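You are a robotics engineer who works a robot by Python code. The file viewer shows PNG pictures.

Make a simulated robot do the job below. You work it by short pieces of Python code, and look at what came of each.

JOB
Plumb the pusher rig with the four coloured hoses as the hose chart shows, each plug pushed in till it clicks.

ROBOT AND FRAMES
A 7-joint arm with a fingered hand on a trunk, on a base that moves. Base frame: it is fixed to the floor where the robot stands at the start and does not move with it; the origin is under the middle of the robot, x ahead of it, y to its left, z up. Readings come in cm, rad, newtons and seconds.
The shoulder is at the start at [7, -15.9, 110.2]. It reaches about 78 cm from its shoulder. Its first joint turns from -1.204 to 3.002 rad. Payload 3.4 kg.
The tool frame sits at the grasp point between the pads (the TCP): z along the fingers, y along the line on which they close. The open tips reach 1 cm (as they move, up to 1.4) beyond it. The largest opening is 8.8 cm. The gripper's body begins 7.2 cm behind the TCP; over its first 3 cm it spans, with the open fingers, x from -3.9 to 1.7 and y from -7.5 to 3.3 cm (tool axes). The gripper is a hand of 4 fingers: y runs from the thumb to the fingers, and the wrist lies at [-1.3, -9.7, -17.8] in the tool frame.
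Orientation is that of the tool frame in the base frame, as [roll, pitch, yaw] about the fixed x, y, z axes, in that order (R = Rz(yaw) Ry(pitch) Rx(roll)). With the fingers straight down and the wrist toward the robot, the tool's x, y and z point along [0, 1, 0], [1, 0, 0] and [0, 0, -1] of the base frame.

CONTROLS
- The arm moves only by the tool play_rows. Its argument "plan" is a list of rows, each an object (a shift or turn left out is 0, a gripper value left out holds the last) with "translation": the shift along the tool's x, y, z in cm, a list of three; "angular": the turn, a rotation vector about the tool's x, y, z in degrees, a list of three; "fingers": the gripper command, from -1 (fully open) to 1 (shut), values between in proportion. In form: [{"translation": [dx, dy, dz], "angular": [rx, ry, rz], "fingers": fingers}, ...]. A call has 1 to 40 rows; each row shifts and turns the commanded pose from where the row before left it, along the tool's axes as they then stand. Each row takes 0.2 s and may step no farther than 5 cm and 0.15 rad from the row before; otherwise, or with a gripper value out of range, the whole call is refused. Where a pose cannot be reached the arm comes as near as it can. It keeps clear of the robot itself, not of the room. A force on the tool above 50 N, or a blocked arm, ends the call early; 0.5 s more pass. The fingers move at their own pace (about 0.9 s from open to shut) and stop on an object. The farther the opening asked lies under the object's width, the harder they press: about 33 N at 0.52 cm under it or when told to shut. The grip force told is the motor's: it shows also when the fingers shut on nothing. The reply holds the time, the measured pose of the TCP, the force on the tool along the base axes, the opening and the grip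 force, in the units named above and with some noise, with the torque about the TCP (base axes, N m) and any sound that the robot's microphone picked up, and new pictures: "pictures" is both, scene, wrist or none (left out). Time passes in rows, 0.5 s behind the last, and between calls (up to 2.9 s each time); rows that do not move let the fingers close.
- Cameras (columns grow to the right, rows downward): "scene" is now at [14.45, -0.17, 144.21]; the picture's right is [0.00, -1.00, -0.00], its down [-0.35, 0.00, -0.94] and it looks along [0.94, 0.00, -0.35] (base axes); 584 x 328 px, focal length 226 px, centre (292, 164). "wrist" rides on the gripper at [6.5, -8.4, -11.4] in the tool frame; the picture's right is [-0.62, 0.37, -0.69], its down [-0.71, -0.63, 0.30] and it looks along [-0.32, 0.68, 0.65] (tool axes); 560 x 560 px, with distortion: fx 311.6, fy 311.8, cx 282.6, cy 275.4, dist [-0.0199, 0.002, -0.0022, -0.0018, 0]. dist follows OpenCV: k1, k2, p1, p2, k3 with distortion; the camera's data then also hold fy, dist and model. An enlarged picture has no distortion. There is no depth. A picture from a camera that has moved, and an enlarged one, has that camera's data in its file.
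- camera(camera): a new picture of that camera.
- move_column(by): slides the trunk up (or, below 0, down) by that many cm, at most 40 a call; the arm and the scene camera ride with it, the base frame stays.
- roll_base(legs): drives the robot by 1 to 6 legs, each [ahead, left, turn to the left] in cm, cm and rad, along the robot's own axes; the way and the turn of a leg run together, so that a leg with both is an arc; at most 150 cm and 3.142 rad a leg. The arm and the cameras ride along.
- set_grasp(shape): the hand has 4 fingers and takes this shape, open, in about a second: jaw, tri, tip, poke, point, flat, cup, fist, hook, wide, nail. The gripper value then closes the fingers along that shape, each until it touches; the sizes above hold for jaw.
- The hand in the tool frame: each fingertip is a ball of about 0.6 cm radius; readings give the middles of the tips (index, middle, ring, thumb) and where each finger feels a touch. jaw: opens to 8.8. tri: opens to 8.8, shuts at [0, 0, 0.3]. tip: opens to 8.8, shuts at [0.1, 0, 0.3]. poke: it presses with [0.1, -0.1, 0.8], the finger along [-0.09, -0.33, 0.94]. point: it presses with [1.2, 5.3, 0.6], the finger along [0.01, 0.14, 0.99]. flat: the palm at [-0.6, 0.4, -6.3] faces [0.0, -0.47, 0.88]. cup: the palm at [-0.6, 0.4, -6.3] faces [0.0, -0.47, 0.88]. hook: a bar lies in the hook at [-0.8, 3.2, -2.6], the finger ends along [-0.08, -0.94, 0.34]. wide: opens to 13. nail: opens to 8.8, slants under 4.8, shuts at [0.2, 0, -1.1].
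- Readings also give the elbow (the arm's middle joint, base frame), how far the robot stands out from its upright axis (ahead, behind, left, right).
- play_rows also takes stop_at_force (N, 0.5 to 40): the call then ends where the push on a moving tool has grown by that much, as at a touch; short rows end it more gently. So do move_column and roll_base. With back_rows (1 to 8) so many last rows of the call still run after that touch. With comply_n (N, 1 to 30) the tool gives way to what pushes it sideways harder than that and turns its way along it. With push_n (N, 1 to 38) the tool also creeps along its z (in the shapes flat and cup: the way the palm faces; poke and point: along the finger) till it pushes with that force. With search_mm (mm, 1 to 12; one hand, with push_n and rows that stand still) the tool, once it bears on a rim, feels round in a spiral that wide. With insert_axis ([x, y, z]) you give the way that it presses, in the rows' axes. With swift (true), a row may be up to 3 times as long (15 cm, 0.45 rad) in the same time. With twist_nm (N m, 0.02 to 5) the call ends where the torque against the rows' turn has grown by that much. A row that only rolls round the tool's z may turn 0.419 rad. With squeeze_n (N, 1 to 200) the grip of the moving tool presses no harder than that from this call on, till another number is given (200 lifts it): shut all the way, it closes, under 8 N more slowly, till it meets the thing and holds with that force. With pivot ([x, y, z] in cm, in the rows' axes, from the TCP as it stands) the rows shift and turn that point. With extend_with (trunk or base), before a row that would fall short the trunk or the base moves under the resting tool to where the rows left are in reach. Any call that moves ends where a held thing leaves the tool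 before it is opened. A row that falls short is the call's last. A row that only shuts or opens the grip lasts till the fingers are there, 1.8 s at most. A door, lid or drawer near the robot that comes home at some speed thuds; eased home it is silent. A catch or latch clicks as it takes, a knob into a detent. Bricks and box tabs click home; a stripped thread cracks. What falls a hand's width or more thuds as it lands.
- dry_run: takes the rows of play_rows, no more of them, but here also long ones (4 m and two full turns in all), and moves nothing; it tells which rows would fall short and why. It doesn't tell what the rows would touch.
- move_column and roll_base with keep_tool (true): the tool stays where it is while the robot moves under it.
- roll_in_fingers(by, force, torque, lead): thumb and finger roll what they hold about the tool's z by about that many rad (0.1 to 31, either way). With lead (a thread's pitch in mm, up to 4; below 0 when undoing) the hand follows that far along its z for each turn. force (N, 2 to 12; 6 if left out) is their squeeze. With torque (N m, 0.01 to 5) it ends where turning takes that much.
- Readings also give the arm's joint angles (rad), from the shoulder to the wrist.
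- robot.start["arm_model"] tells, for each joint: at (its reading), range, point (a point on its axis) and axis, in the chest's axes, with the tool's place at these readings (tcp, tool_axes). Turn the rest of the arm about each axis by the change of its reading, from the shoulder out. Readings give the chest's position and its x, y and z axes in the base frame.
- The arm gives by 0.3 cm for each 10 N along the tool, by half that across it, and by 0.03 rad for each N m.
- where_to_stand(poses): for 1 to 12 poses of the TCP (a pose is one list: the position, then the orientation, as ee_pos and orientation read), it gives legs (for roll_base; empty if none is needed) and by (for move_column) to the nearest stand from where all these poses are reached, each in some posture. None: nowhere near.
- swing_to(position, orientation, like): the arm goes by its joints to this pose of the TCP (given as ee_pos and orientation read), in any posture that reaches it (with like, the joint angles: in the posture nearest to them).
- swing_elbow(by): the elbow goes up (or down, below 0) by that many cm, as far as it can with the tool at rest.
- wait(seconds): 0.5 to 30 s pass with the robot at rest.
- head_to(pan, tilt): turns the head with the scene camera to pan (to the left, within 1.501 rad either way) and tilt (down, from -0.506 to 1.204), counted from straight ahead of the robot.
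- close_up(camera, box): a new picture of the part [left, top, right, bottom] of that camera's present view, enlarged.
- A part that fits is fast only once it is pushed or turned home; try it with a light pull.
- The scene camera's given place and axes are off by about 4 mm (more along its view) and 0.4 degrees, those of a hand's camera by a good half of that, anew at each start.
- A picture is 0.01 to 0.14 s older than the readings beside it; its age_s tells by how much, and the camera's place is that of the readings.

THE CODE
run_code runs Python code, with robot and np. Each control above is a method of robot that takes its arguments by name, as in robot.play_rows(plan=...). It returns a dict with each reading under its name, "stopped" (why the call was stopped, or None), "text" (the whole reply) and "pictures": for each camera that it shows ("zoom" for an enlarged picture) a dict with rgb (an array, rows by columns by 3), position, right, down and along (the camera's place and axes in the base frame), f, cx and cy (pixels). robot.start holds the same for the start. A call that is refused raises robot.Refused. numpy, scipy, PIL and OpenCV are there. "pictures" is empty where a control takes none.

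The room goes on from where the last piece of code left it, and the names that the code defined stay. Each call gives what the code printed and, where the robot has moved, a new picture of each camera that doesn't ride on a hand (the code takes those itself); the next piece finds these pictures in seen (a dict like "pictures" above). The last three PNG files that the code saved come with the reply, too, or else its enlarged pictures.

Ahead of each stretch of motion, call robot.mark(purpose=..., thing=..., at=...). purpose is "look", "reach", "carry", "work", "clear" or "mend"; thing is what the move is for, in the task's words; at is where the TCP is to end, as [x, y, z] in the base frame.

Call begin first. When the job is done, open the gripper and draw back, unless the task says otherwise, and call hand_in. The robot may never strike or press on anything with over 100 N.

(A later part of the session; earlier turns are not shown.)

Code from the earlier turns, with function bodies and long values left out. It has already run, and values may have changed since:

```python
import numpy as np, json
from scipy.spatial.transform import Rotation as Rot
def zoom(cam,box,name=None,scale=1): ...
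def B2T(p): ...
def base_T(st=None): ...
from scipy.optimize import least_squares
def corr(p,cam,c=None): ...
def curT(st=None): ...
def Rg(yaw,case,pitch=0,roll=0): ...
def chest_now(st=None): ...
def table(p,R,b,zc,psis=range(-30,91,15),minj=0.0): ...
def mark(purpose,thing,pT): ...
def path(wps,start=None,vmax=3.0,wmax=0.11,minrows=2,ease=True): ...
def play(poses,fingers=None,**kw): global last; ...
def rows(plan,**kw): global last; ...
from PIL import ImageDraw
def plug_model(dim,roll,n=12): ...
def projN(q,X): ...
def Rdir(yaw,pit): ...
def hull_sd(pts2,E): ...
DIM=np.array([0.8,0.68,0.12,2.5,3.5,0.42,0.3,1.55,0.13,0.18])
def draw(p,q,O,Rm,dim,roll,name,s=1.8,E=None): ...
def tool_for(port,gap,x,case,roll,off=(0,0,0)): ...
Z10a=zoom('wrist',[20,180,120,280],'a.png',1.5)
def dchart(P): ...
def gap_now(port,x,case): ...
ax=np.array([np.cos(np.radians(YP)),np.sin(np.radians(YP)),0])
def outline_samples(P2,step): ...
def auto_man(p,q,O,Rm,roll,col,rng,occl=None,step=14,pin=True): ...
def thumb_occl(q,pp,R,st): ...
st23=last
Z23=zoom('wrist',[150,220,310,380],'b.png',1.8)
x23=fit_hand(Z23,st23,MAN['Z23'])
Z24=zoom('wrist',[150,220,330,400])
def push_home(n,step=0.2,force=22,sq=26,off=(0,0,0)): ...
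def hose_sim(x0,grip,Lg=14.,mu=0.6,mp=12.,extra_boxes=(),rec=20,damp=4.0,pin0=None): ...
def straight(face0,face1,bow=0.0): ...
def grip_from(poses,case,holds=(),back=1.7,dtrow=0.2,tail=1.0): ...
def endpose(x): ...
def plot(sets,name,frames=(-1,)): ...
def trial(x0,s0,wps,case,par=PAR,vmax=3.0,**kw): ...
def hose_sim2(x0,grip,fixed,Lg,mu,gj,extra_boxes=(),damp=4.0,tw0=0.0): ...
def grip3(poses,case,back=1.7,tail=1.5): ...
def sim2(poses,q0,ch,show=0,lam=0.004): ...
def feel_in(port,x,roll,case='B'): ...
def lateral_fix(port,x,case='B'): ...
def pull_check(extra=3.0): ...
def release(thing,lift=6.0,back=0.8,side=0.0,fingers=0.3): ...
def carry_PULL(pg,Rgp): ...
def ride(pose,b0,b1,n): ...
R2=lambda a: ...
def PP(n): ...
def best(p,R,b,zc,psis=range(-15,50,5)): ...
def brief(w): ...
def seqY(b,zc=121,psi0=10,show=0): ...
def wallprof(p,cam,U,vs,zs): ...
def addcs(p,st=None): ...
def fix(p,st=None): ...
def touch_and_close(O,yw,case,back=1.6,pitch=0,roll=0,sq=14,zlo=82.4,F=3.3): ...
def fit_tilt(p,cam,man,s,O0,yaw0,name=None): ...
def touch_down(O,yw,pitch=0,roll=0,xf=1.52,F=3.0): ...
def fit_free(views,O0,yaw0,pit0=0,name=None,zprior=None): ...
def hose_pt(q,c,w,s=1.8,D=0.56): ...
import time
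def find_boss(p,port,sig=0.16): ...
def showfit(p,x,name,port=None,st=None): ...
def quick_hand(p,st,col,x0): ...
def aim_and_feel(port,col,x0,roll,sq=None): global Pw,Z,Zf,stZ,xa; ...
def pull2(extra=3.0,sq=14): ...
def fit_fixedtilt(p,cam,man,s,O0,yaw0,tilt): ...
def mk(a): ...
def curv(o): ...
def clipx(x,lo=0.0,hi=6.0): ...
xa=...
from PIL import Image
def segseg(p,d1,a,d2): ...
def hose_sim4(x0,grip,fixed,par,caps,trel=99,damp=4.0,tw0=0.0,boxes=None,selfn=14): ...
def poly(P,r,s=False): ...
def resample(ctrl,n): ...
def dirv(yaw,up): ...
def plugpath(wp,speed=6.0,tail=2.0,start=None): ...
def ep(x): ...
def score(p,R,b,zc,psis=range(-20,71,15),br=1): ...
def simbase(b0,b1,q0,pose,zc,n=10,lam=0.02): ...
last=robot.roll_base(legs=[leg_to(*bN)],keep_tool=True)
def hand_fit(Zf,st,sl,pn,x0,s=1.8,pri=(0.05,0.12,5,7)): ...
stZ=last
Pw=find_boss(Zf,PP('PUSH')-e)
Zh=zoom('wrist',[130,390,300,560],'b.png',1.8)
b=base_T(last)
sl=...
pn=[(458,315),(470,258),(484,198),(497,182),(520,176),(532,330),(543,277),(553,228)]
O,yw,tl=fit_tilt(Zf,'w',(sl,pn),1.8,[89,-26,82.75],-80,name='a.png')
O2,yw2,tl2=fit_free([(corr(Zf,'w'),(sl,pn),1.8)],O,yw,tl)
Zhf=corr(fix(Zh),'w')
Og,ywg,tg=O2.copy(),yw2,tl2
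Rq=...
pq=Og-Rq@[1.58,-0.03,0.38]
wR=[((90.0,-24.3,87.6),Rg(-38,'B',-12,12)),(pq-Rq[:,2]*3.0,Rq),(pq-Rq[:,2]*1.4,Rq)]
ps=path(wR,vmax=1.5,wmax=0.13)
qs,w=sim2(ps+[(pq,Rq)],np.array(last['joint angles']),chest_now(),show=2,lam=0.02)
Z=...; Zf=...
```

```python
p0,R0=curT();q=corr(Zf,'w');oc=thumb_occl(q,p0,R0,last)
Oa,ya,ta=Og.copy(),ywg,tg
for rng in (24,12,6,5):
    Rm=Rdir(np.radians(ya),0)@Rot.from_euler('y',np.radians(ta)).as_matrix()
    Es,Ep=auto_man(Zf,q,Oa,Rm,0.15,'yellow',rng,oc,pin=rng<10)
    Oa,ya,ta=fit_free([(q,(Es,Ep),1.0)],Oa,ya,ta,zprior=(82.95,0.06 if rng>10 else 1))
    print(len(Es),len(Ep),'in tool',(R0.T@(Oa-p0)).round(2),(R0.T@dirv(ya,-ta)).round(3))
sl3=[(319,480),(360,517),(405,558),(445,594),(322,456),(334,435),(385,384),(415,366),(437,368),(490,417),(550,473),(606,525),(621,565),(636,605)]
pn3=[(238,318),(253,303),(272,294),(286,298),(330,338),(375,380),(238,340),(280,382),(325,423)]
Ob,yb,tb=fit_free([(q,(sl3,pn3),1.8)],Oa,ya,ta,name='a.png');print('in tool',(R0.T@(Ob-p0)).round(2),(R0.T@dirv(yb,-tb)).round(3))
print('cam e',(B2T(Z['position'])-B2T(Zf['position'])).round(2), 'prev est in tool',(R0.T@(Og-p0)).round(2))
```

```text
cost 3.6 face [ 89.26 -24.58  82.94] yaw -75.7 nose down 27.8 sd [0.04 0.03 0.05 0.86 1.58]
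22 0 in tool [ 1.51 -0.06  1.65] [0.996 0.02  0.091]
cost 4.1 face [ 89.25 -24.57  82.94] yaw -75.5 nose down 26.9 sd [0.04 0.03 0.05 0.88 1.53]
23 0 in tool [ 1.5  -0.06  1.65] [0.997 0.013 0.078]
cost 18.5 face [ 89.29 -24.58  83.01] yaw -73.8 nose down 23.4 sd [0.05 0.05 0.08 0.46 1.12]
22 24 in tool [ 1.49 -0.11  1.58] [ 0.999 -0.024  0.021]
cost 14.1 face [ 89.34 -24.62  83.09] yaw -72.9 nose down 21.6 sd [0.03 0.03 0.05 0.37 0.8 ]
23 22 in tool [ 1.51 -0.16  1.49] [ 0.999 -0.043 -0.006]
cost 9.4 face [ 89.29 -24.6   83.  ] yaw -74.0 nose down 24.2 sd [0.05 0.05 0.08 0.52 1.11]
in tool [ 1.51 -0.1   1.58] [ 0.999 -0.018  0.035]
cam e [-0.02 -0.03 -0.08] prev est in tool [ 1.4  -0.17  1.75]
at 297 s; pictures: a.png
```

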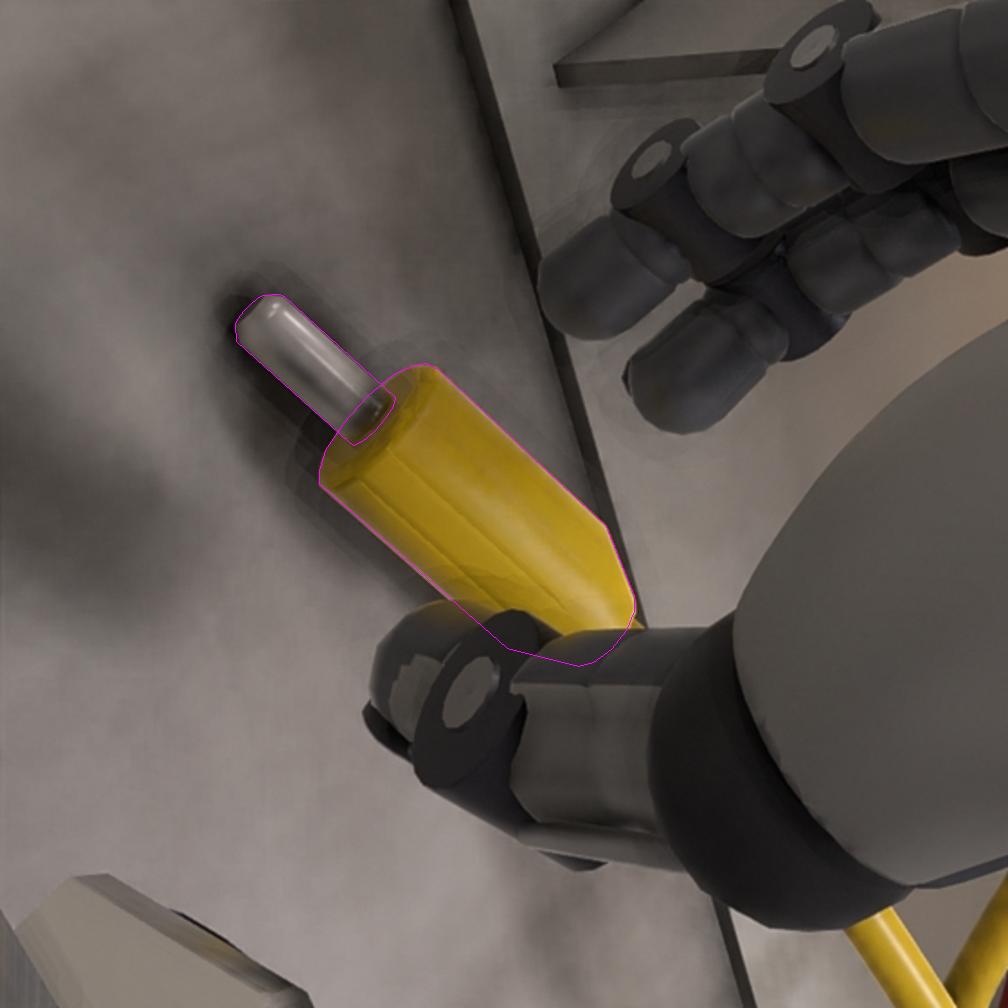

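```python
mark('reach','yellow hose plug',p0+R0@[-0.09,-0.05,1.24])
rows([{'translation':[-0.04,-0.02,0.6],'angular':[0,0.5,0],'fingers':0.36},{'translation':[-0.04,-0.02,0.45],'angular':[0,0.5,0],'fingers':0.42},{'translation':[-0.01,-0.01,0.2],'fingers':0.48},{'fingers':0.55},{'fingers':1.0}],squeeze_n=7)
Z=zoom('wrist',[150,220,310,380]);addcs(Z);Zf=fix(Z)
xh,ns,npn,cost=quick_hand(Zf,last,'yellow',(1.6,-0.03,0.34,0,-0.04,0.15));print(ns,npn,cost);showfit(Zf,xh,'a.png')
```

```text
t 299.2 stopped None TCP [ 88.89 -23.12  83.76] x [ 0.227 -0.903 -0.364] z [ 0.077  0.39  -0.918]
 F(T) [ 1.1 -0.4  0.4] M [0.   0.01 0.03] open 1.26 grip 6.7 tips [[0.68, 1.08, 0.32], [-0.71, 1.09, 0.32], [-2.06, -0.58, -5.18], [0.05, -1.36, 0.18]]
 q [ 2.634  1.218 -0.761  1.487  2.578  1.068 -0.675] psi 16.5 base [52.46 12.23  0.45] chest z 121.36 {'chart': (1.4, 'hand9'), 'rig': (1.3, 'cam'), 'wall': (29.3, 'fore'), 'head': (14.0, 'upper'), 'chest': (15.7, 'upper')}
  * mean force : [-0.15, 0.06, 0.08]
  * touch : [[0.66, 0.71, 0.24], [-0.7, 0.63, 0.26], None, [0.0, -0.8, 0.22]]
  * joints allow a turn about the tool's z of : [0.873, -4.189]
27 34 6.481474829103934
in hand [ 1.73 -0.15  0.21] yaw,pitch,roll [-1.8 -2.3 12.6] tip [ 3.33 -0.2   0.28]
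at 299 s; pictures: scene, a.png
```

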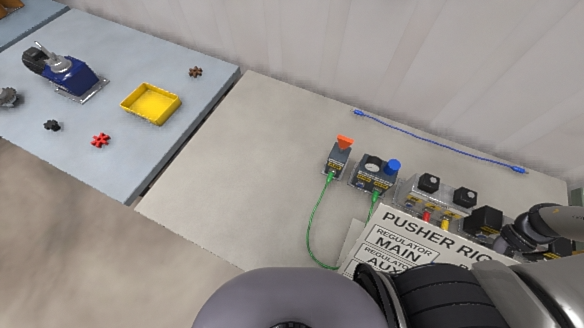

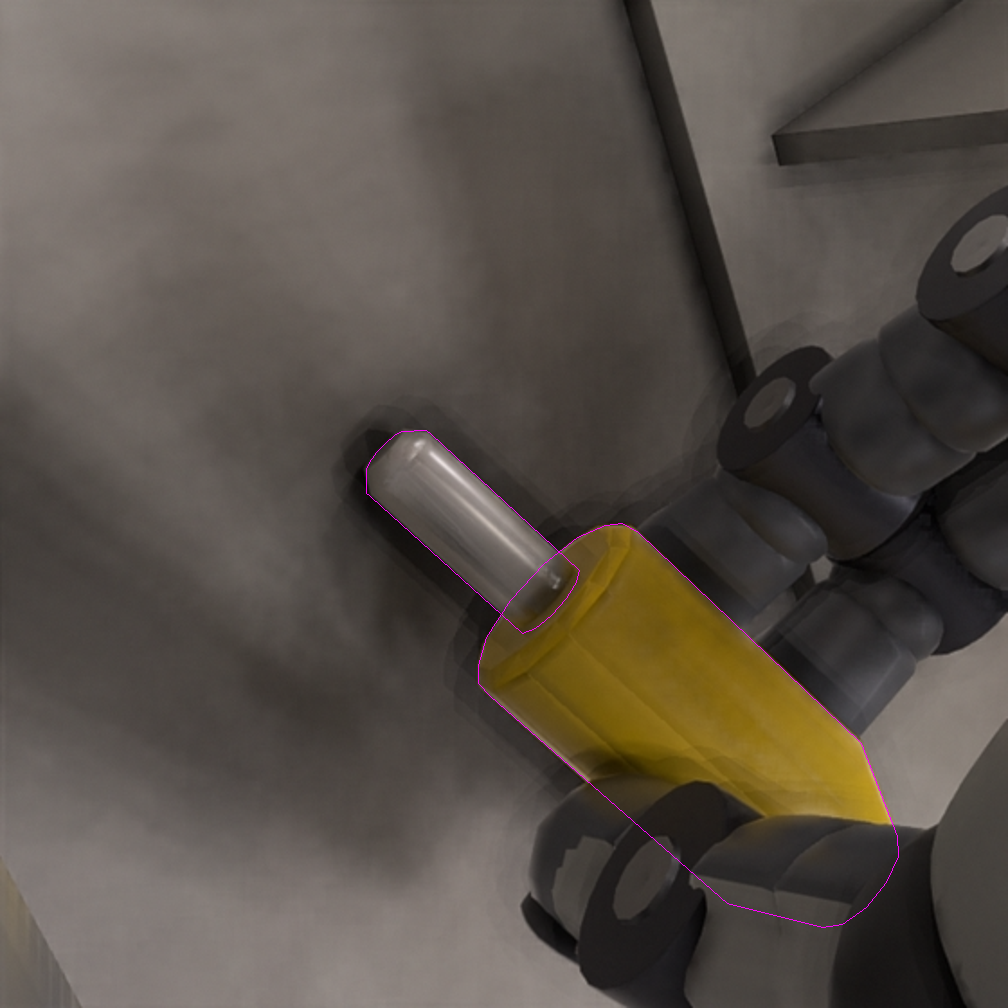

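```python
rows([{'fingers':0.55},{'translation':[0.17,-0.03,-0.13],'fingers':0.55},{'fingers':0.55},{'fingers':1.0}],squeeze_n=7)
Z=zoom('wrist',[150,220,310,380]);addcs(Z);Zf=fix(Z)
xh,ns,npn,cost=quick_hand(Zf,last,'yellow',(1.57,-0.1,0.34,0,-0.04,0.2));print(ns,npn,cost);showfit(Zf,xh,'a.png')
```

```text
t 301.7 stopped None TCP [ 88.7  -23.35  83.8 ] x [ 0.227 -0.903 -0.364] z [ 0.077  0.39  -0.918]
 F(T) [0.4 0.4 0.1] M [-0.02  0.01  0.01] open 1.05 grip 6.7 tips [[0.73, 1.12, 0.32], [-0.65, 1.14, 0.38], [-2.13, -0.61, -5.09], [-0.05, -1.11, 0.27]]
 q [ 2.635  1.218 -0.768  1.482  2.581  1.07  -0.682] psi 16.1 base [52.46 12.23  0.45] chest z 121.36 {'chart': (1.2, 'hand9'), 'rig': (1.4, 'cam'), 'wall': (29.4, 'fore'), 'head': (14.0, 'upper'), 'chest': (15.7, 'upper')}
  * mean force : [0.04, 0.03, 0.01]
  * touch : [[0.68, 0.76, 0.29], [-0.73, 0.8, 0.34], None, [-0.07, -0.83, 0.34]]
  * joints allow a turn about the tool's z of : [0.873, -4.189]
26 32 9.281326982257506
in hand [ 1.52 -0.05  0.49] yaw,pitch,roll [-0.8 -3.1 16.7] tip [ 3.11 -0.07  0.58]
at 302 s; pictures: scene, a.png
```

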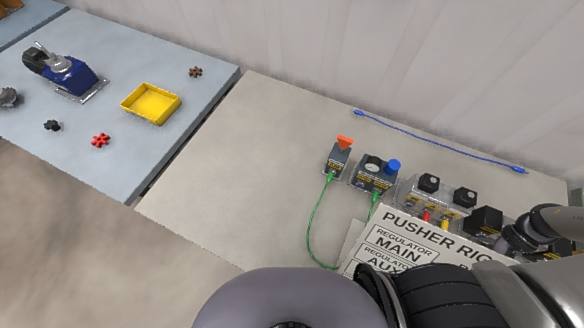

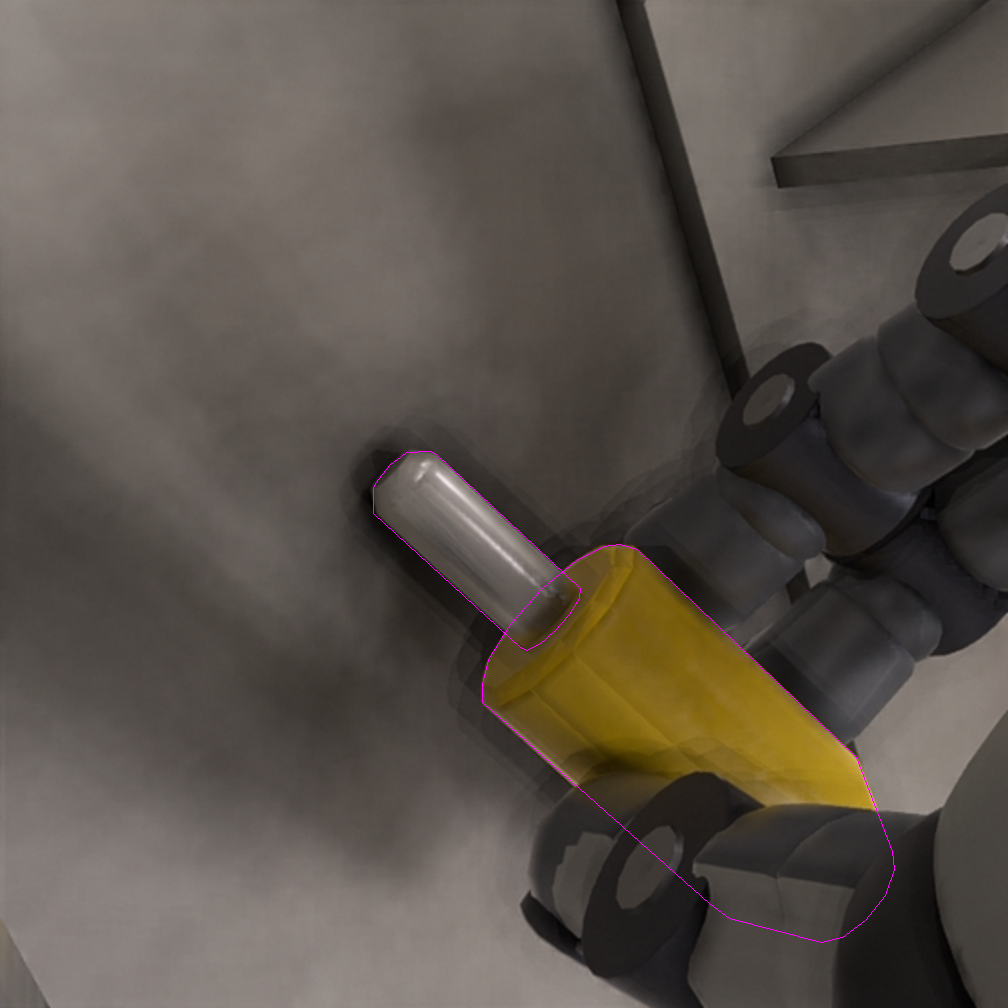

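```python
def fit2(p,st,col,x0,ysd=0.08,ym=None):
    pp,R=curT(st);q=corr(p,'w');oc=thumb_occl(q,pp,R,st);x=np.array(x0,float);ft=np.array(st['fingertips']);k=q['f']/1090
    if ym is None:
        ym=((ft[0,1]+ft[1,1])/2+ft[3,1])/2-0.02;tc=st.get('touch')
        if tc and all(tc[i] is not None for i in (0,1,3)): ym=0.5*ym+0.5*(((tc[0][1]+tc[1][1])/2+tc[3][1])/2)
    for rng,usepin,ros in ((36,False,(0.13,)),(16,False,(0.13,)),(8,True,(0.05,0.22,0.4)),(5,True,None)):
        Es,Ep=auto_man(p,q,pp+R@x[:3],R@Rdir(x[3],x[4]),x[5],col,int(rng*k),oc,pin=usepin)
        def f(x):
            r=[];Rm=Rdir(x[3],x[4])
            for M,E in zip(plug_model(DIM,x[5]),(Es,Ep)):
                if len(E): r+=list(hull_sd(projN(q,pp+(x[:3]+M@Rm.T)@R.T),E)/(1.0*k))
            d=Rm[:,0];c=x[:3]-d*x[0]/d[0]
            return np.array(r+[(c[1]-ym)/(ysd if usepin else 0.04),(c[2]-0.3)/0.12,(x[3]-x0[3])/np.radians(5),(x[4]-x0[4])/np.radians(6)])
        b=min((least_squares(f,np.r_[x[:5],ro],loss='soft_l1',xtol=1e-4,ftol=1e-4) for ro in (ros or (x[5],))),key=lambda s:s.cost);x=b.x
    return x,len(Es),len(Ep),b.cost
def px(x):
    d=Rdir(x[3],x[4])[:,0];return '%s %s tip %s c %s'%(x[:3].round(2),np.degrees(x[3:]).round(1),(x[:3]+1.6*d).round(2),(x[:3]-d*x[0]/d[0]).round(2))
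x0_=np.array([1.55,-0.05,0.38,0,-0.04,0.2])
for box in ([150,220,310,380],[190,265,305,380],[190,265,305,380]):
    Z=zoom('wrist',box);Zf=fix(Z);t0=time.time()
    for ysd in (0.08,1.0):
        x_,ns,npn,cost=fit2(Zf,last,'yellow',x0_,ysd);print(box,ysd,ns,npn,round(cost,1),px(x_))
    print(time.time()-t0)
```

```text
[150, 220, 310, 380] 0.08 26 33 7.0 [ 1.54 -0.1   0.42] [-1.5 -2.2 12.8] tip [ 3.14 -0.14  0.48] c [ 0.   -0.06  0.36]
[150, 220, 310, 380] 1.0 26 33 6.7 [ 1.55 -0.11  0.41] [-1.5 -2.1 12.8] tip [ 3.15 -0.15  0.47] c [ 0.   -0.07  0.35]
1.1033635139465332
[190, 265, 305, 380] 0.08 36 43 10.8 [ 1.54 -0.09  0.43] [-0.9 -2.9 12.7] tip [ 3.14 -0.12  0.51] c [ 0.   -0.07  0.35]
[190, 265, 305, 380] 1.0 36 43 10.4 [ 1.54 -0.08  0.44] [-0.8 -3.1 12.7] tip [ 3.14 -0.11  0.53] c [ 0.   -0.06  0.36]
1.6523487567901611
[190, 265, 305, 380] 0.08 36 43 10.3 [ 1.54 -0.09  0.44] [-0.9 -2.9 12.5] tip [ 3.14 -0.11  0.52] c [ 0.   -0.06  0.36]
[190, 265, 305, 380] 1.0 36 43 10.2 [ 1.54 -0.1   0.43] [-0.9 -2.9 12.7] tip [ 3.14 -0.12  0.51] c [ 0.   -0.07  0.35]
1.6202428340911865
at 302 s; pictures: 532_zoom.png, 533_zoom.png, 534_zoom.png
```

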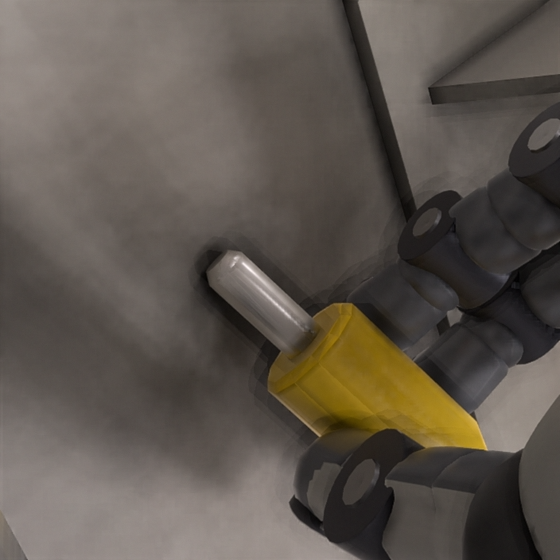

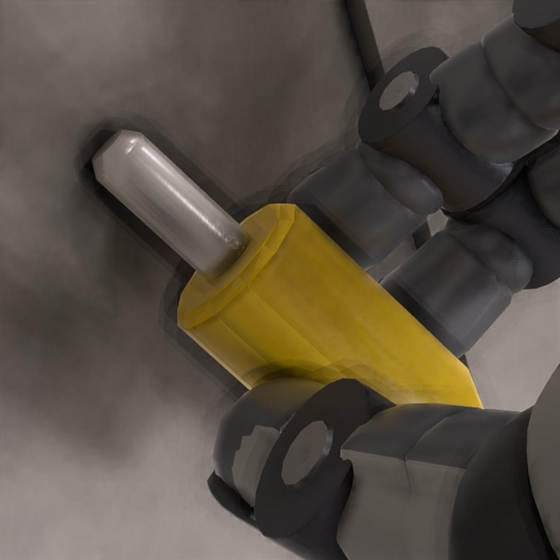

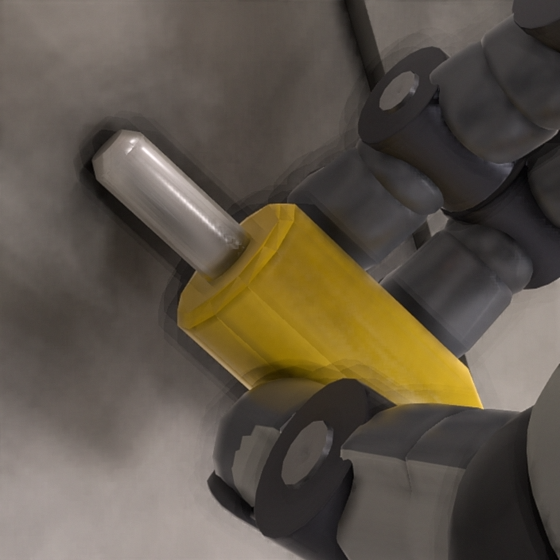

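```python
def aim2(port,col,x0,roll,F=4.0,gend=0.4):
    global Z,Zf,stZ,xa,Pw
    Z=zoom('wrist',[150,220,310,380]);addcs(Z);Zf=fix(Z);stZ=last
    xa,ns,npn,cost=fit2(Zf,last,col,x0)
    e=0.5*(B2T(Z['position'])-B2T(Zf['position']));P0=PP(port)-e;Pb=find_boss(Zf,P0+[0,0.05,0],sig=0.14);dv=float(np.clip(Pb[1]-P0[1],-0.2,0.2));Pw=P0+[np.clip(Pb[0]-P0[0],-0.1,0.1),0.55*dv,-0.55*dv]
    sane=ns>=16 and npn>=12 and cost<18 and abs(np.degrees(xa[3]))<16 and -10<np.degrees(xa[4])<12 and 1.2<xa[0]<1.95
    print('fit',ns,npn,round(cost,1),px(xa),'boss-PP',(Pb-PP(port)).round(2),'e',e.round(2),'sane',sane);g0=gap_now(Pw,xa,'B')
    if not sane: return None
    p0,R0=curT();Rt=tool_for(Pw,2,xa,'B',roll)[1];rv=(Rot.from_matrix(R0).inv()*Rot.from_matrix(Rt)).as_rotvec();an=np.linalg.norm(rv);Rt=R0@Rot.from_rotvec(rv*max(0,an-np.radians(3))/max(an,1e-6)).as_matrix()
    tipT=xa[:3]+1.6*Rdir(xa[3],xa[4])[:,0];at=lambda g:(Pw-(g-1.6)*ax-Rt@tipT,Rt)
    ps=path([at(min(1.9,max(g0,1.8)))],vmax=0.3,wmax=0.05,minrows=1,ease=False)+[at(g) for g in (1.76,1.64,1.52,1.40,1.26,1.1,0.9,0.65,gend)]
    play(ps,stop_at_force=F);return gap_now(Pw,xa,'B')
xP0=np.array([1.46,0.05,0.38,np.radians(7),np.radians(-1),0.22])
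pe,Re=tool_for(PP('PUSH')+[0,0.05,-0.05],2.05,xP0,'B',6)
wE=[((89.0,-25.3,86.2),Rg(-62,'B',-11,8)),((89.7,-27.2,87.6),Rg(-32,'B',-1,6)),((90.15,-25.6,87.4),Rg(-2,'B',1,6)),(pe-ax*0.45,Re),(pe,Re)]
psE=path(wE,vmax=1.4,wmax=0.125);qs,w=sim2(psE+[tool_for('PUSH',0,xP0,'B',6)],np.array(last['joint angles']),chest_now(),show=2,lam=0.02);print(len(psE),brief(w),pe.round(2))
```

```text
1 [ 88.8 -24.4  85.2] [ 2.63  1.12 -0.78  1.57  2.49  0.99 -0.67] psi 13 jm (0.34, 1) chart (1.3, 'hand9') rig (1.5, 'hand4')
   3 [ 89.1 -25.6  86.5] [ 2.55  0.98 -0.78  1.69  2.39  0.83 -0.67] psi 6 jm (0.42, 1) chart (2.5, 'hand9') rig (2.2, 'hand4')
   5 [ 89.4 -26.7  87.3] [ 2.49  0.87 -0.8   1.8   2.27  0.65 -0.69] psi -1 jm (0.48, 1) chart (4.0, 'hand9') rig (2.9, 'hand4')
   7 [ 89.7 -27.2  87.6] [ 2.37  0.74 -0.81  1.91  2.09  0.43 -0.6 ] psi -11 jm (0.59, 1) chart (4.3, 'hand7') rig (3.5, 'hand4')
   9 [ 89.9 -26.7  87.5] [ 2.19  0.58 -0.84  1.99  1.96  0.14 -0.53] psi -26 jm (0.52, 4) chart (4.4, 'hand7') rig (3.9, 'hand4')
   11 [ 90.1 -25.8  87.4] [ 2.46  0.76 -0.85  2.08  1.06  0.39 -0.02] psi -8 jm (0.44, 4) chart (2.9, 'fore') rig (2.3, 'cam')
   13 [ 90.4 -24.8  87.2] [ 2.55  0.81 -0.88  2.13  0.73  0.48  0.07] psi -3 jm (0.38, 4) chart (1.3, 'fore') rig (1.7, 'cam')
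   15 [ 92.9 -24.8  87.3] [ 2.47  0.78 -0.81  2.06  0.85  0.42 -0.  ] psi -5 jm (0.45, 4) chart (3.7, 'fore') rig (1.1, 'hand9')
15 {'chart': (1.1, 'hand9', 0), 'rig': (1.1, 'hand9', 15), 'head': (14.0, 'upper', 0), 'jm': (0.31, 5, 0), '-step': (-0.64, '', 10)} [ 90.86 -24.77  87.24]
at 302 s; pictures: none, as the robot has not moved
```

```python
q0=np.array(last['joint angles']);chN=chest_now()
for r1,r2,r3,rf,l2,l3 in [(4,-2,0,5,-3,-1),(2,-5,-2,4,-4,-2),(0,-7,-3,4,-5,-3),(4,0,2,5,-8,-5)]:
    pe,Re=tool_for(PP('PUSH')+[0,0.05,-0.05],2.05,xP0,'B',rf)
    wE=[((89.0,-25.3,86.3),Rg(-62,'B',-13,r1)),((89.7,-27.2,87.9),Rg(-32,'B',l2,r2)),((90.15,-25.8,87.9),Rg(-2,'B',l3,r3)),(pe-ax*0.45+[0,0,0.05],Re),(pe,Re)]
    psE=path(wE,vmax=1.4,wmax=0.125)
    for lam in (0.02,0.004):
        qs,w=sim2(psE+[tool_for('PUSH',0,xP0,'B',rf)],q0,chN,lam=lam);print(r1,r2,r3,len(psE),brief(w),'q6min',min(q[5] for q in qs).round(2),qs[-2].round(2))
```

```text
4 -2 0 15 {'chart': (1.1, 'hand9', 0), 'rig': (1.1, 'hand9', 15), 'head': (14.0, 'upper', 0), 'jm': (0.34, 1, 0), '-step': (-0.26, '', 10)} q6min 0.45 [ 2.55  0.82 -0.86  2.13  0.76  0.51  0.03]
4 -2 0 15 {'chart': (1.1, 'hand9', 0), 'rig': (1.1, 'hand9', 15), 'head': (14.0, 'upper', 0), 'jm': (0.34, 1, 0), '-step': (-0.25, '', 10)} q6min 0.46 [ 2.55  0.82 -0.86  2.13  0.76  0.51  0.03]
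2 -5 -2 15 {'chart': (1.1, 'hand9', 0), 'rig': (0.7, 'cam', 11), 'head': (14.0, 'upper', 0), 'jm': (0.34, 5, 0), '-step': (-0.26, '', 11)} q6min 0.49 [ 2.55  0.82 -0.85  2.13  0.77  0.54  0.02]
2 -5 -2 15 {'chart': (1.1, 'hand9', 0), 'rig': (0.7, 'cam', 11), 'head': (14.0, 'upper', 0), 'jm': (0.34, 5, 0), '-step': (-0.26, '', 11)} q6min 0.49 [ 2.55  0.82 -0.85  2.13  0.77  0.54  0.02]
0 -7 -3 16 {'chart': (1.2, 'hand9', 0), 'rig': (0.5, 'cam', 11), 'head': (14.0, 'upper', 0), 'jm': (0.34, 5, 0), '-step': (-0.23, '', 12)} q6min 0.49 [ 2.55  0.82 -0.85  2.13  0.77  0.54  0.03]
0 -7 -3 16 {'chart': (1.2, 'hand9', 0), 'rig': (0.5, 'cam', 11), 'head': (14.0, 'upper', 0), 'jm': (0.34, 5, 0), '-step': (-0.23, '', 12)} q6min 0.49 [ 2.55  0.82 -0.85  2.13  0.77  0.54  0.03]
4 0 2 15 {'chart': (1.1, 'hand9', 0), 'rig': (1.1, 'cam', 11), 'head': (14.0, 'upper', 0), 'jm': (0.34, 1, 0), '-step': (-0.32, '', 12)} q6min 0.46 [ 2.61  0.85 -0.88  2.13  0.79  0.55 -0.04]
4 0 2 15 {'chart': (1.1, 'hand9', 0), 'rig': (1.1, 'cam', 11), 'head': (14.0, 'upper', 0), 'jm': (0.31, 1, 13), '-step': (-0.3, '', 12)} q6min 0.53 [ 2.64  0.87 -0.89  2.13  0.8   0.57 -0.08]
at 302 s; pictures: none, as the robot has not moved
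```

```python
rf=5;pe,Re=tool_for(PP('PUSH')+[0,0.05,-0.05],2.05,xP0,'B',rf)
wE=[((89.0,-25.3,86.3),Rg(-62,'B',-13,5)),((89.7,-27.2,87.9),Rg(-32,'B',-4,-1)),((90.15,-25.8,87.8),Rg(-2,'B',-1.5,1)),(pe-ax*0.45+[0,0,0.05],Re),(pe,Re)]
psE=path(wE,vmax=1.4,wmax=0.125);qs,w=sim2(psE,q0,chN,lam=0.02);print(len(psE),brief(w))
mark('carry','yellow hose plug to cylinder PUSH',pe)
play(psE,squeeze_n=19)
mark('work','yellow hose plug into cylinder PUSH',pe+ax*2.05)
g=aim2('PUSH','yellow',xP0,rf);print('g',g)
showfit(Zf,xa,'a.png',Pw,stZ)
Z=zoom('wrist',[150,220,310,380],'b.png',1.8)
```

```text
15 {'chart': (1.1, 'hand9', 0), 'rig': (1.3, 'hand4', 1), 'head': (14.0, 'upper', 0), 'jm': (0.31, 5, 0), '-step': (-0.31, '', 11)}
t 305.2 stopped None TCP [ 91.22 -24.87  87.41] x [0.991 0.128 0.028] z [ 0.017  0.088 -0.996]
 F(T) [ 0.1 -0.7 -0.3] M [ 0.    0.01 -0.02] open 0.94 grip 19.2 tips [[0.73, 1.12, 0.32], [-0.8, 1.13, 0.3], [-2.06, -0.26, -5.46], [0.18, -1.09, 0.19]]
 q [ 2.457  0.752 -0.84   2.128  0.698  0.449  0.164] psi -7.7 base [52.46 12.23  0.45] chest z 121.39 {'chart': (2.1, 'fore'), 'rig': (1.7, 'cam'), 'wall': (31.8, 'cam'), 'head': (14.0, 'upper'), 'chest': (14.1, 'upper')}
  * touch : [[0.82, 0.77, 0.31], [-0.81, 0.73, 0.34], None, [-0.04, -0.76, 0.16]]
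  * joints allow a turn about the tool's z of : [0.175, -6.283]
fit 26 32 8.3 [1.5  0.16 0.51] [ 3.9 -2.4 12.5] tip [3.09 0.26 0.57] c [0.   0.05 0.44] boss-PP [ 0.14  0.21 -0.02] e [-0.13 -0.01  0.02] sane True
 face-port [-1.77 -0.28  0.11] dir [ 0.998  0.064 -0.02 ] tip lateral [-0.17  0.08]
t 308.8 stopped stopped in row 9: the force on the tool changed by as much as was asked; the commanded pose now lies on the row's line, as far along as the tool got TCP [ 91.47 -24.64  87.39] x [0.992 0.127 0.026] z [ 0.015  0.088 -0.996]
 F(T) [-4.2 -1.4 -0.3] M [ 0.02 -0.   -0.04] open 0.9 grip 19.2 tips [[0.91, 1.18, 0.29], [-0.7, 1.13, 0.26], [-2.06, -0.26, -5.46], [-0.11, -1.02, 0.24]]
 q [ 2.436  0.744 -0.819  2.119  0.721  0.442  0.159] psi -8.0 base [52.45 12.23  0.45] chest z 121.36 {'chart': (2.2, 'fore'), 'rig': (1.6, 'cam'), 'wall': (31.7, 'cam'), 'head': (14.0, 'upper'), 'chest': (14.1, 'upper')}
  * touch : [[0.84, 0.8, 0.38], [-0.74, 0.77, 0.39], None, [-0.14, -0.8, 0.23]]
  * joints allow a turn about the tool's z of : [0.349, -6.283]
  * stopped in row 9 : the force on the tool changed by as much as was asked; the commanded pose now lies on the row's line, as far along as the tool got
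 face-port [-1.52 -0.05  0.09] dir [ 0.998  0.063 -0.022] tip lateral [0.05 0.05]
g 1.5236937099872563
in hand [1.5  0.16 0.51] yaw,pitch,roll [ 3.9 -2.4 12.5] tip [3.09 0.26 0.57]
at 309 s; pictures: scene, a.png, b.png
```

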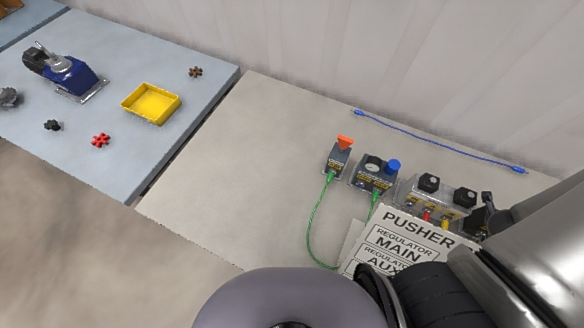

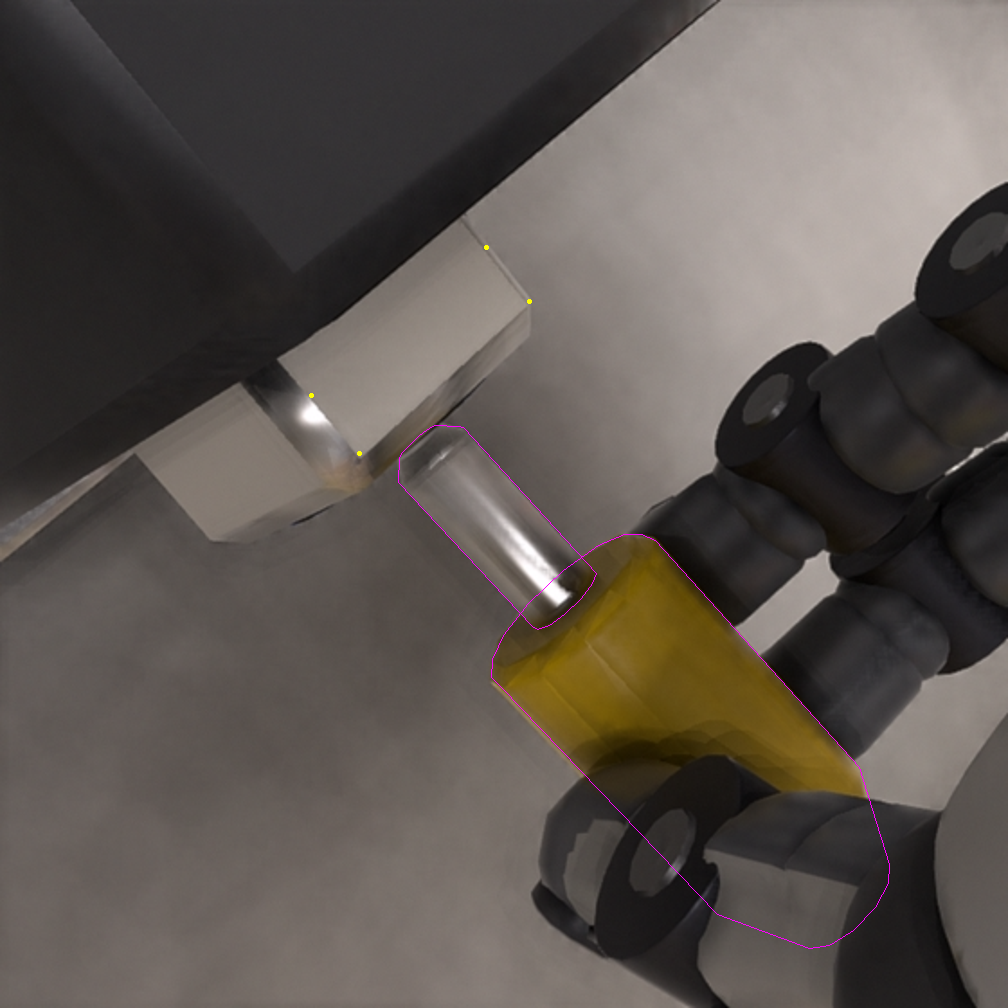

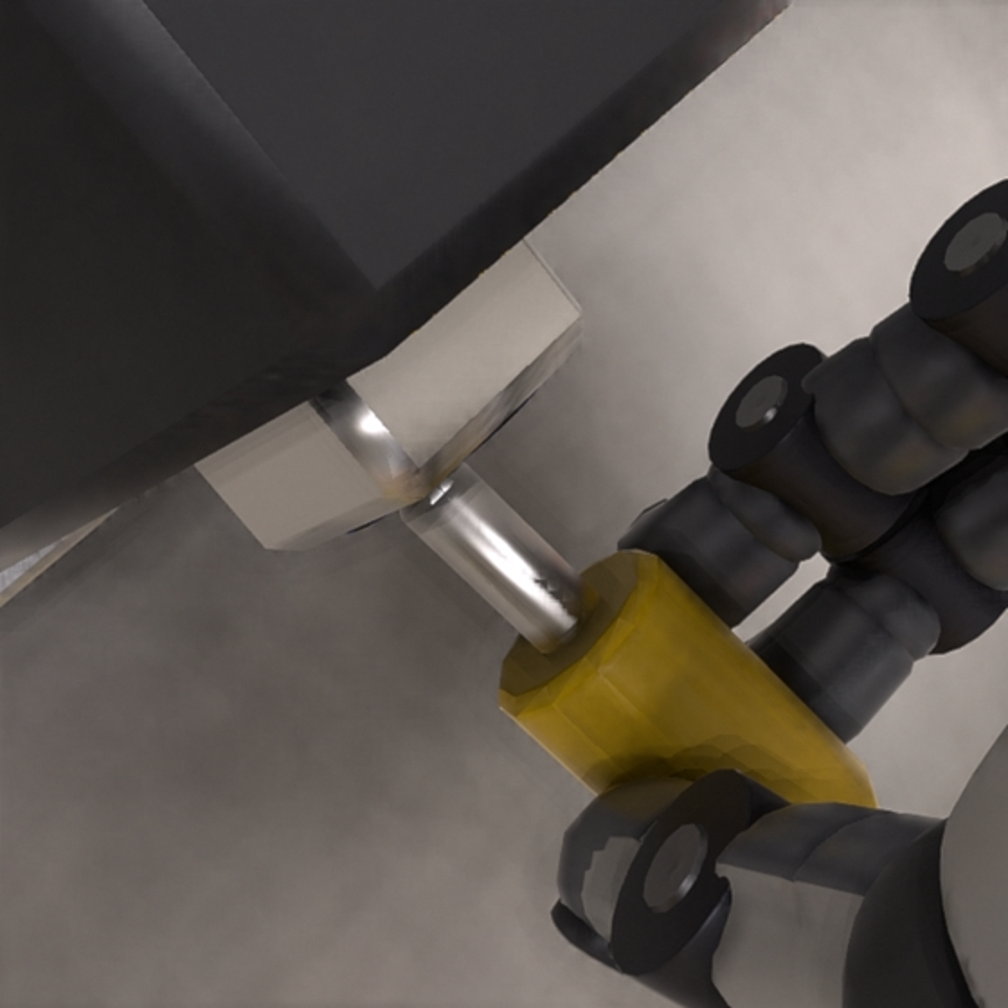

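```python
Ze=Z;Zef=fix(Z);stE=last;Za_=Zf
L_=[(k,v) for k,v in list(globals().items()) if isinstance(v,dict) and 'rgb' in v and 'f' in v and v['rgb'].shape[:2]==(560,560) and v['f']>600 and 88<B2T(v['position'])[0]<101 and 95<B2T(v['position'])[2]<104]
print([(k,B2T(v['position']).round(1).tolist(),round(v['f'])) for k,v in L_])
seen_=set();L2_=[]
for k,v in L_:
    if id(v['rgb']) not in seen_: seen_.add(id(v['rgb']));L2_.append((k,v))
im=Image.new('RGB',(6*280,((len(L2_)+5)//6)*280));d=ImageDraw.Draw(im)
for i,(k,v) in enumerate(L2_):
    im.paste(Image.fromarray(v['rgb']).resize((280,280)),((i%6)*280,(i//6)*280));d.text(((i%6)*280+3,(i//6)*280+3),k,fill='cyan')
im.save('a.png')
Z2=zoom('wrist',[175,245,270,340],'b.png',1.8)
```

```text
[('Z5a', [90.7, 61.3, 102.8], 1723), ('Z5c', [90.7, 61.3, 102.8], 688), ('Z6', [90.7, 61.3, 96.0], 865), ('c6', [91.3, 61.2, 95.7], 865), ('Z10', [92.6, 23.2, 102.9], 1240), ('Z10a', [92.6, 23.2, 102.9], 1711), ('Z10b', [92.6, 23.2, 102.9], 1574), ('Z11', [97.8, 8.9, 99.9], 1086), ('Z12', [97.6, 9.1, 100.8], 1240), ('Z16', [96.1, 51.7, 96.1], 865), ('Z18', [95.3, 26.7, 98.4], 964), ('Z19', [95.3, 26.7, 98.5], 964), ('Z23', [96.6, 26.4, 98.3], 1086), ('Z24', [98.2, 26.9, 98.5], 964), ('Z25', [99.6, 26.6, 98.3], 964), ('Z31', [96.4, -6.3, 100.4], 1086), ('q31', [96.2, -6.6, 99.9], 1086), ('Z32', [100.2, -5.8, 100.1], 964), ('Z', [96.5, -16.7, 99.6], 1086), ('Z2', [99.1, -19.4, 99.1], 1830), ('Zi', [95.1, -39.3, 101.9], 1086), ('Zf', [96.3, -16.8, 99.7], 1086), ('Zc_', [97.1, -19.5, 100.2], 719), ('Zh', [99.0, -19.4, 99.2], 989), ('Zhf', [99.0, -19.8, 98.5], 989), ('Zr', [97.0, -19.5, 100.3], 870), ('Zrf', [97.1, -19.5, 100.2], 870), ('Zd', [98.0, -19.1, 99.7], 1086), ('Zdf', [98.1, -19.0, 99.7], 1086), ('Ze', [96.5, -16.7, 99.6], 1086),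 ('Zef', [96.6, -16.6, 99.7], 1086), ('Za_', [96.3, -16.8, 99.7], 1086)]
at 309 s; pictures: a.png, b.png
```

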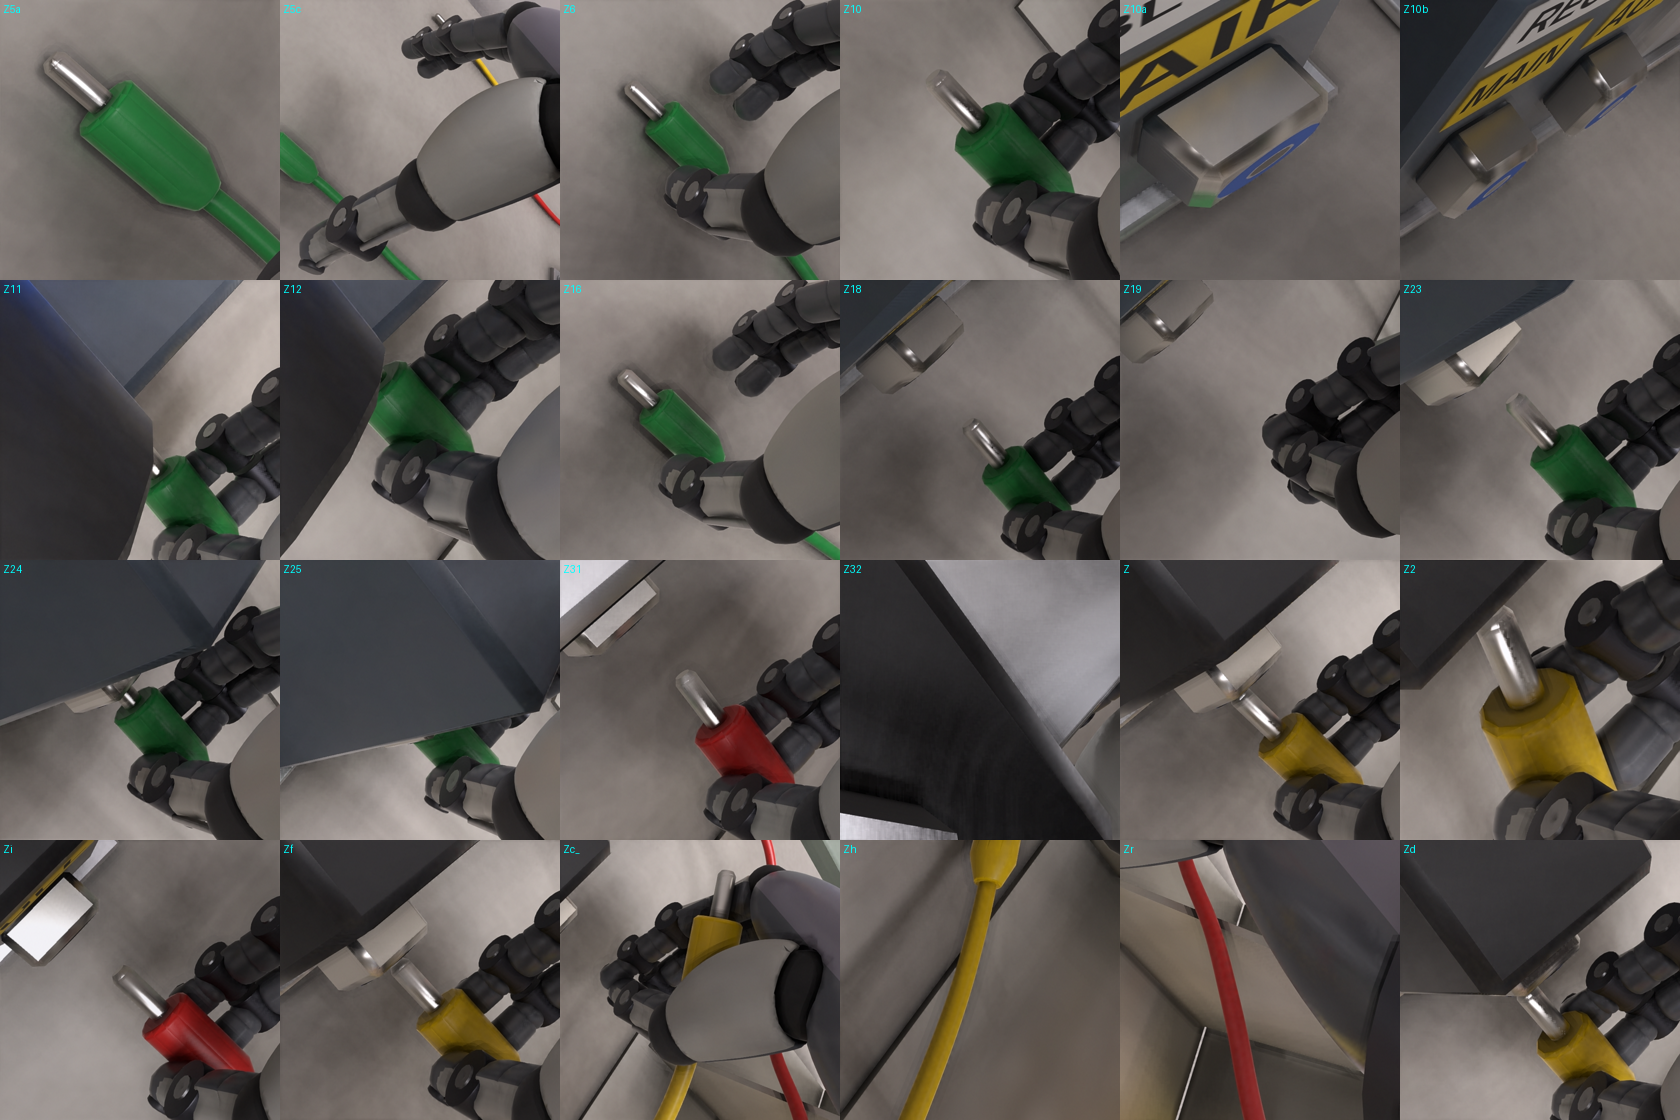

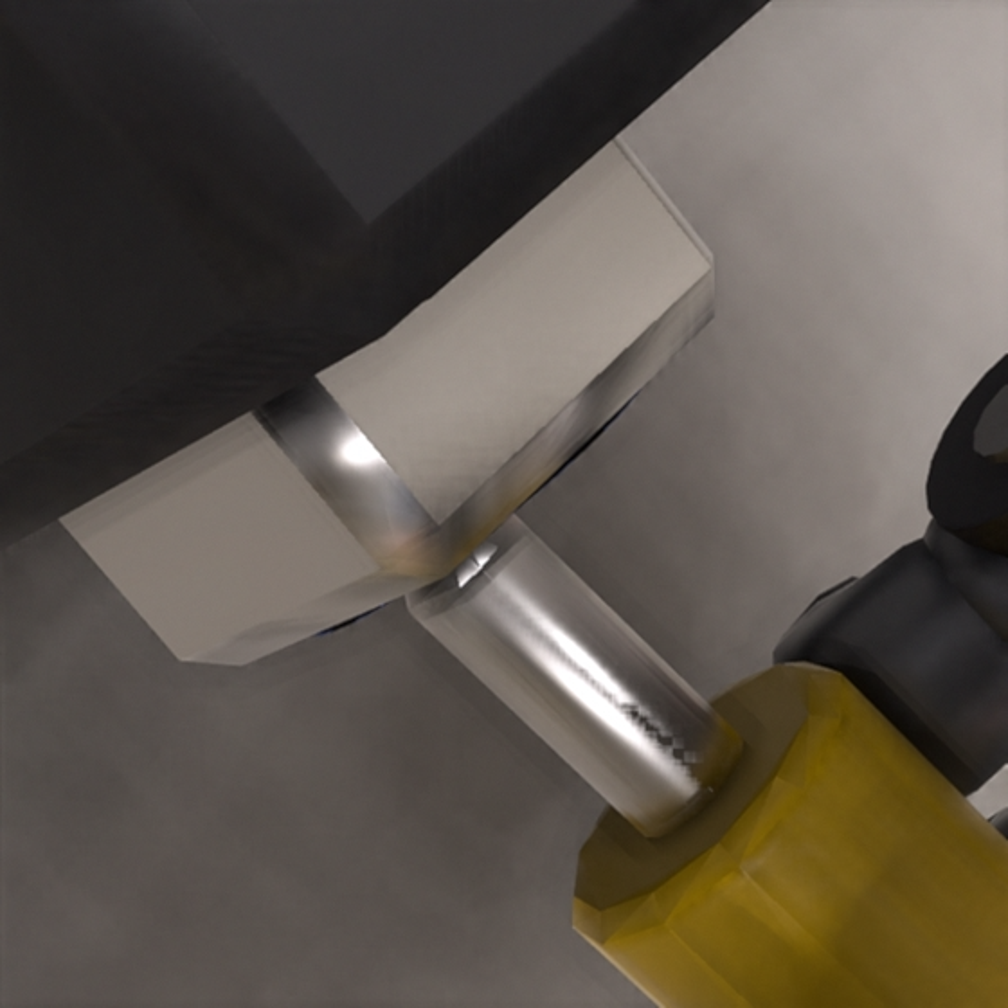

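```python
Z2f=fix(Z2)
Image.fromarray(Z23['rgb']).crop((0,40,280,320)).resize((1120,1120),Image.BICUBIC).save('a.png')
Image.fromarray(Z10a['rgb']).resize((1008,1008),Image.BICUBIC).save('b.png')
Image.fromarray(Z24['rgb']).crop((110,170,390,450)).resize((1120,1120),Image.BICUBIC).save('c.png')
print(px(x23),curT(st23)[0].round(2))
```

```text
[ 1.81 -0.01  0.15] [ 1.9  2.3 15.4] tip [3.41 0.05 0.09] c [ 0.   -0.06  0.22] [89.62 18.06 87.13]
at 309 s; pictures: a.png, b.png, c.png
```

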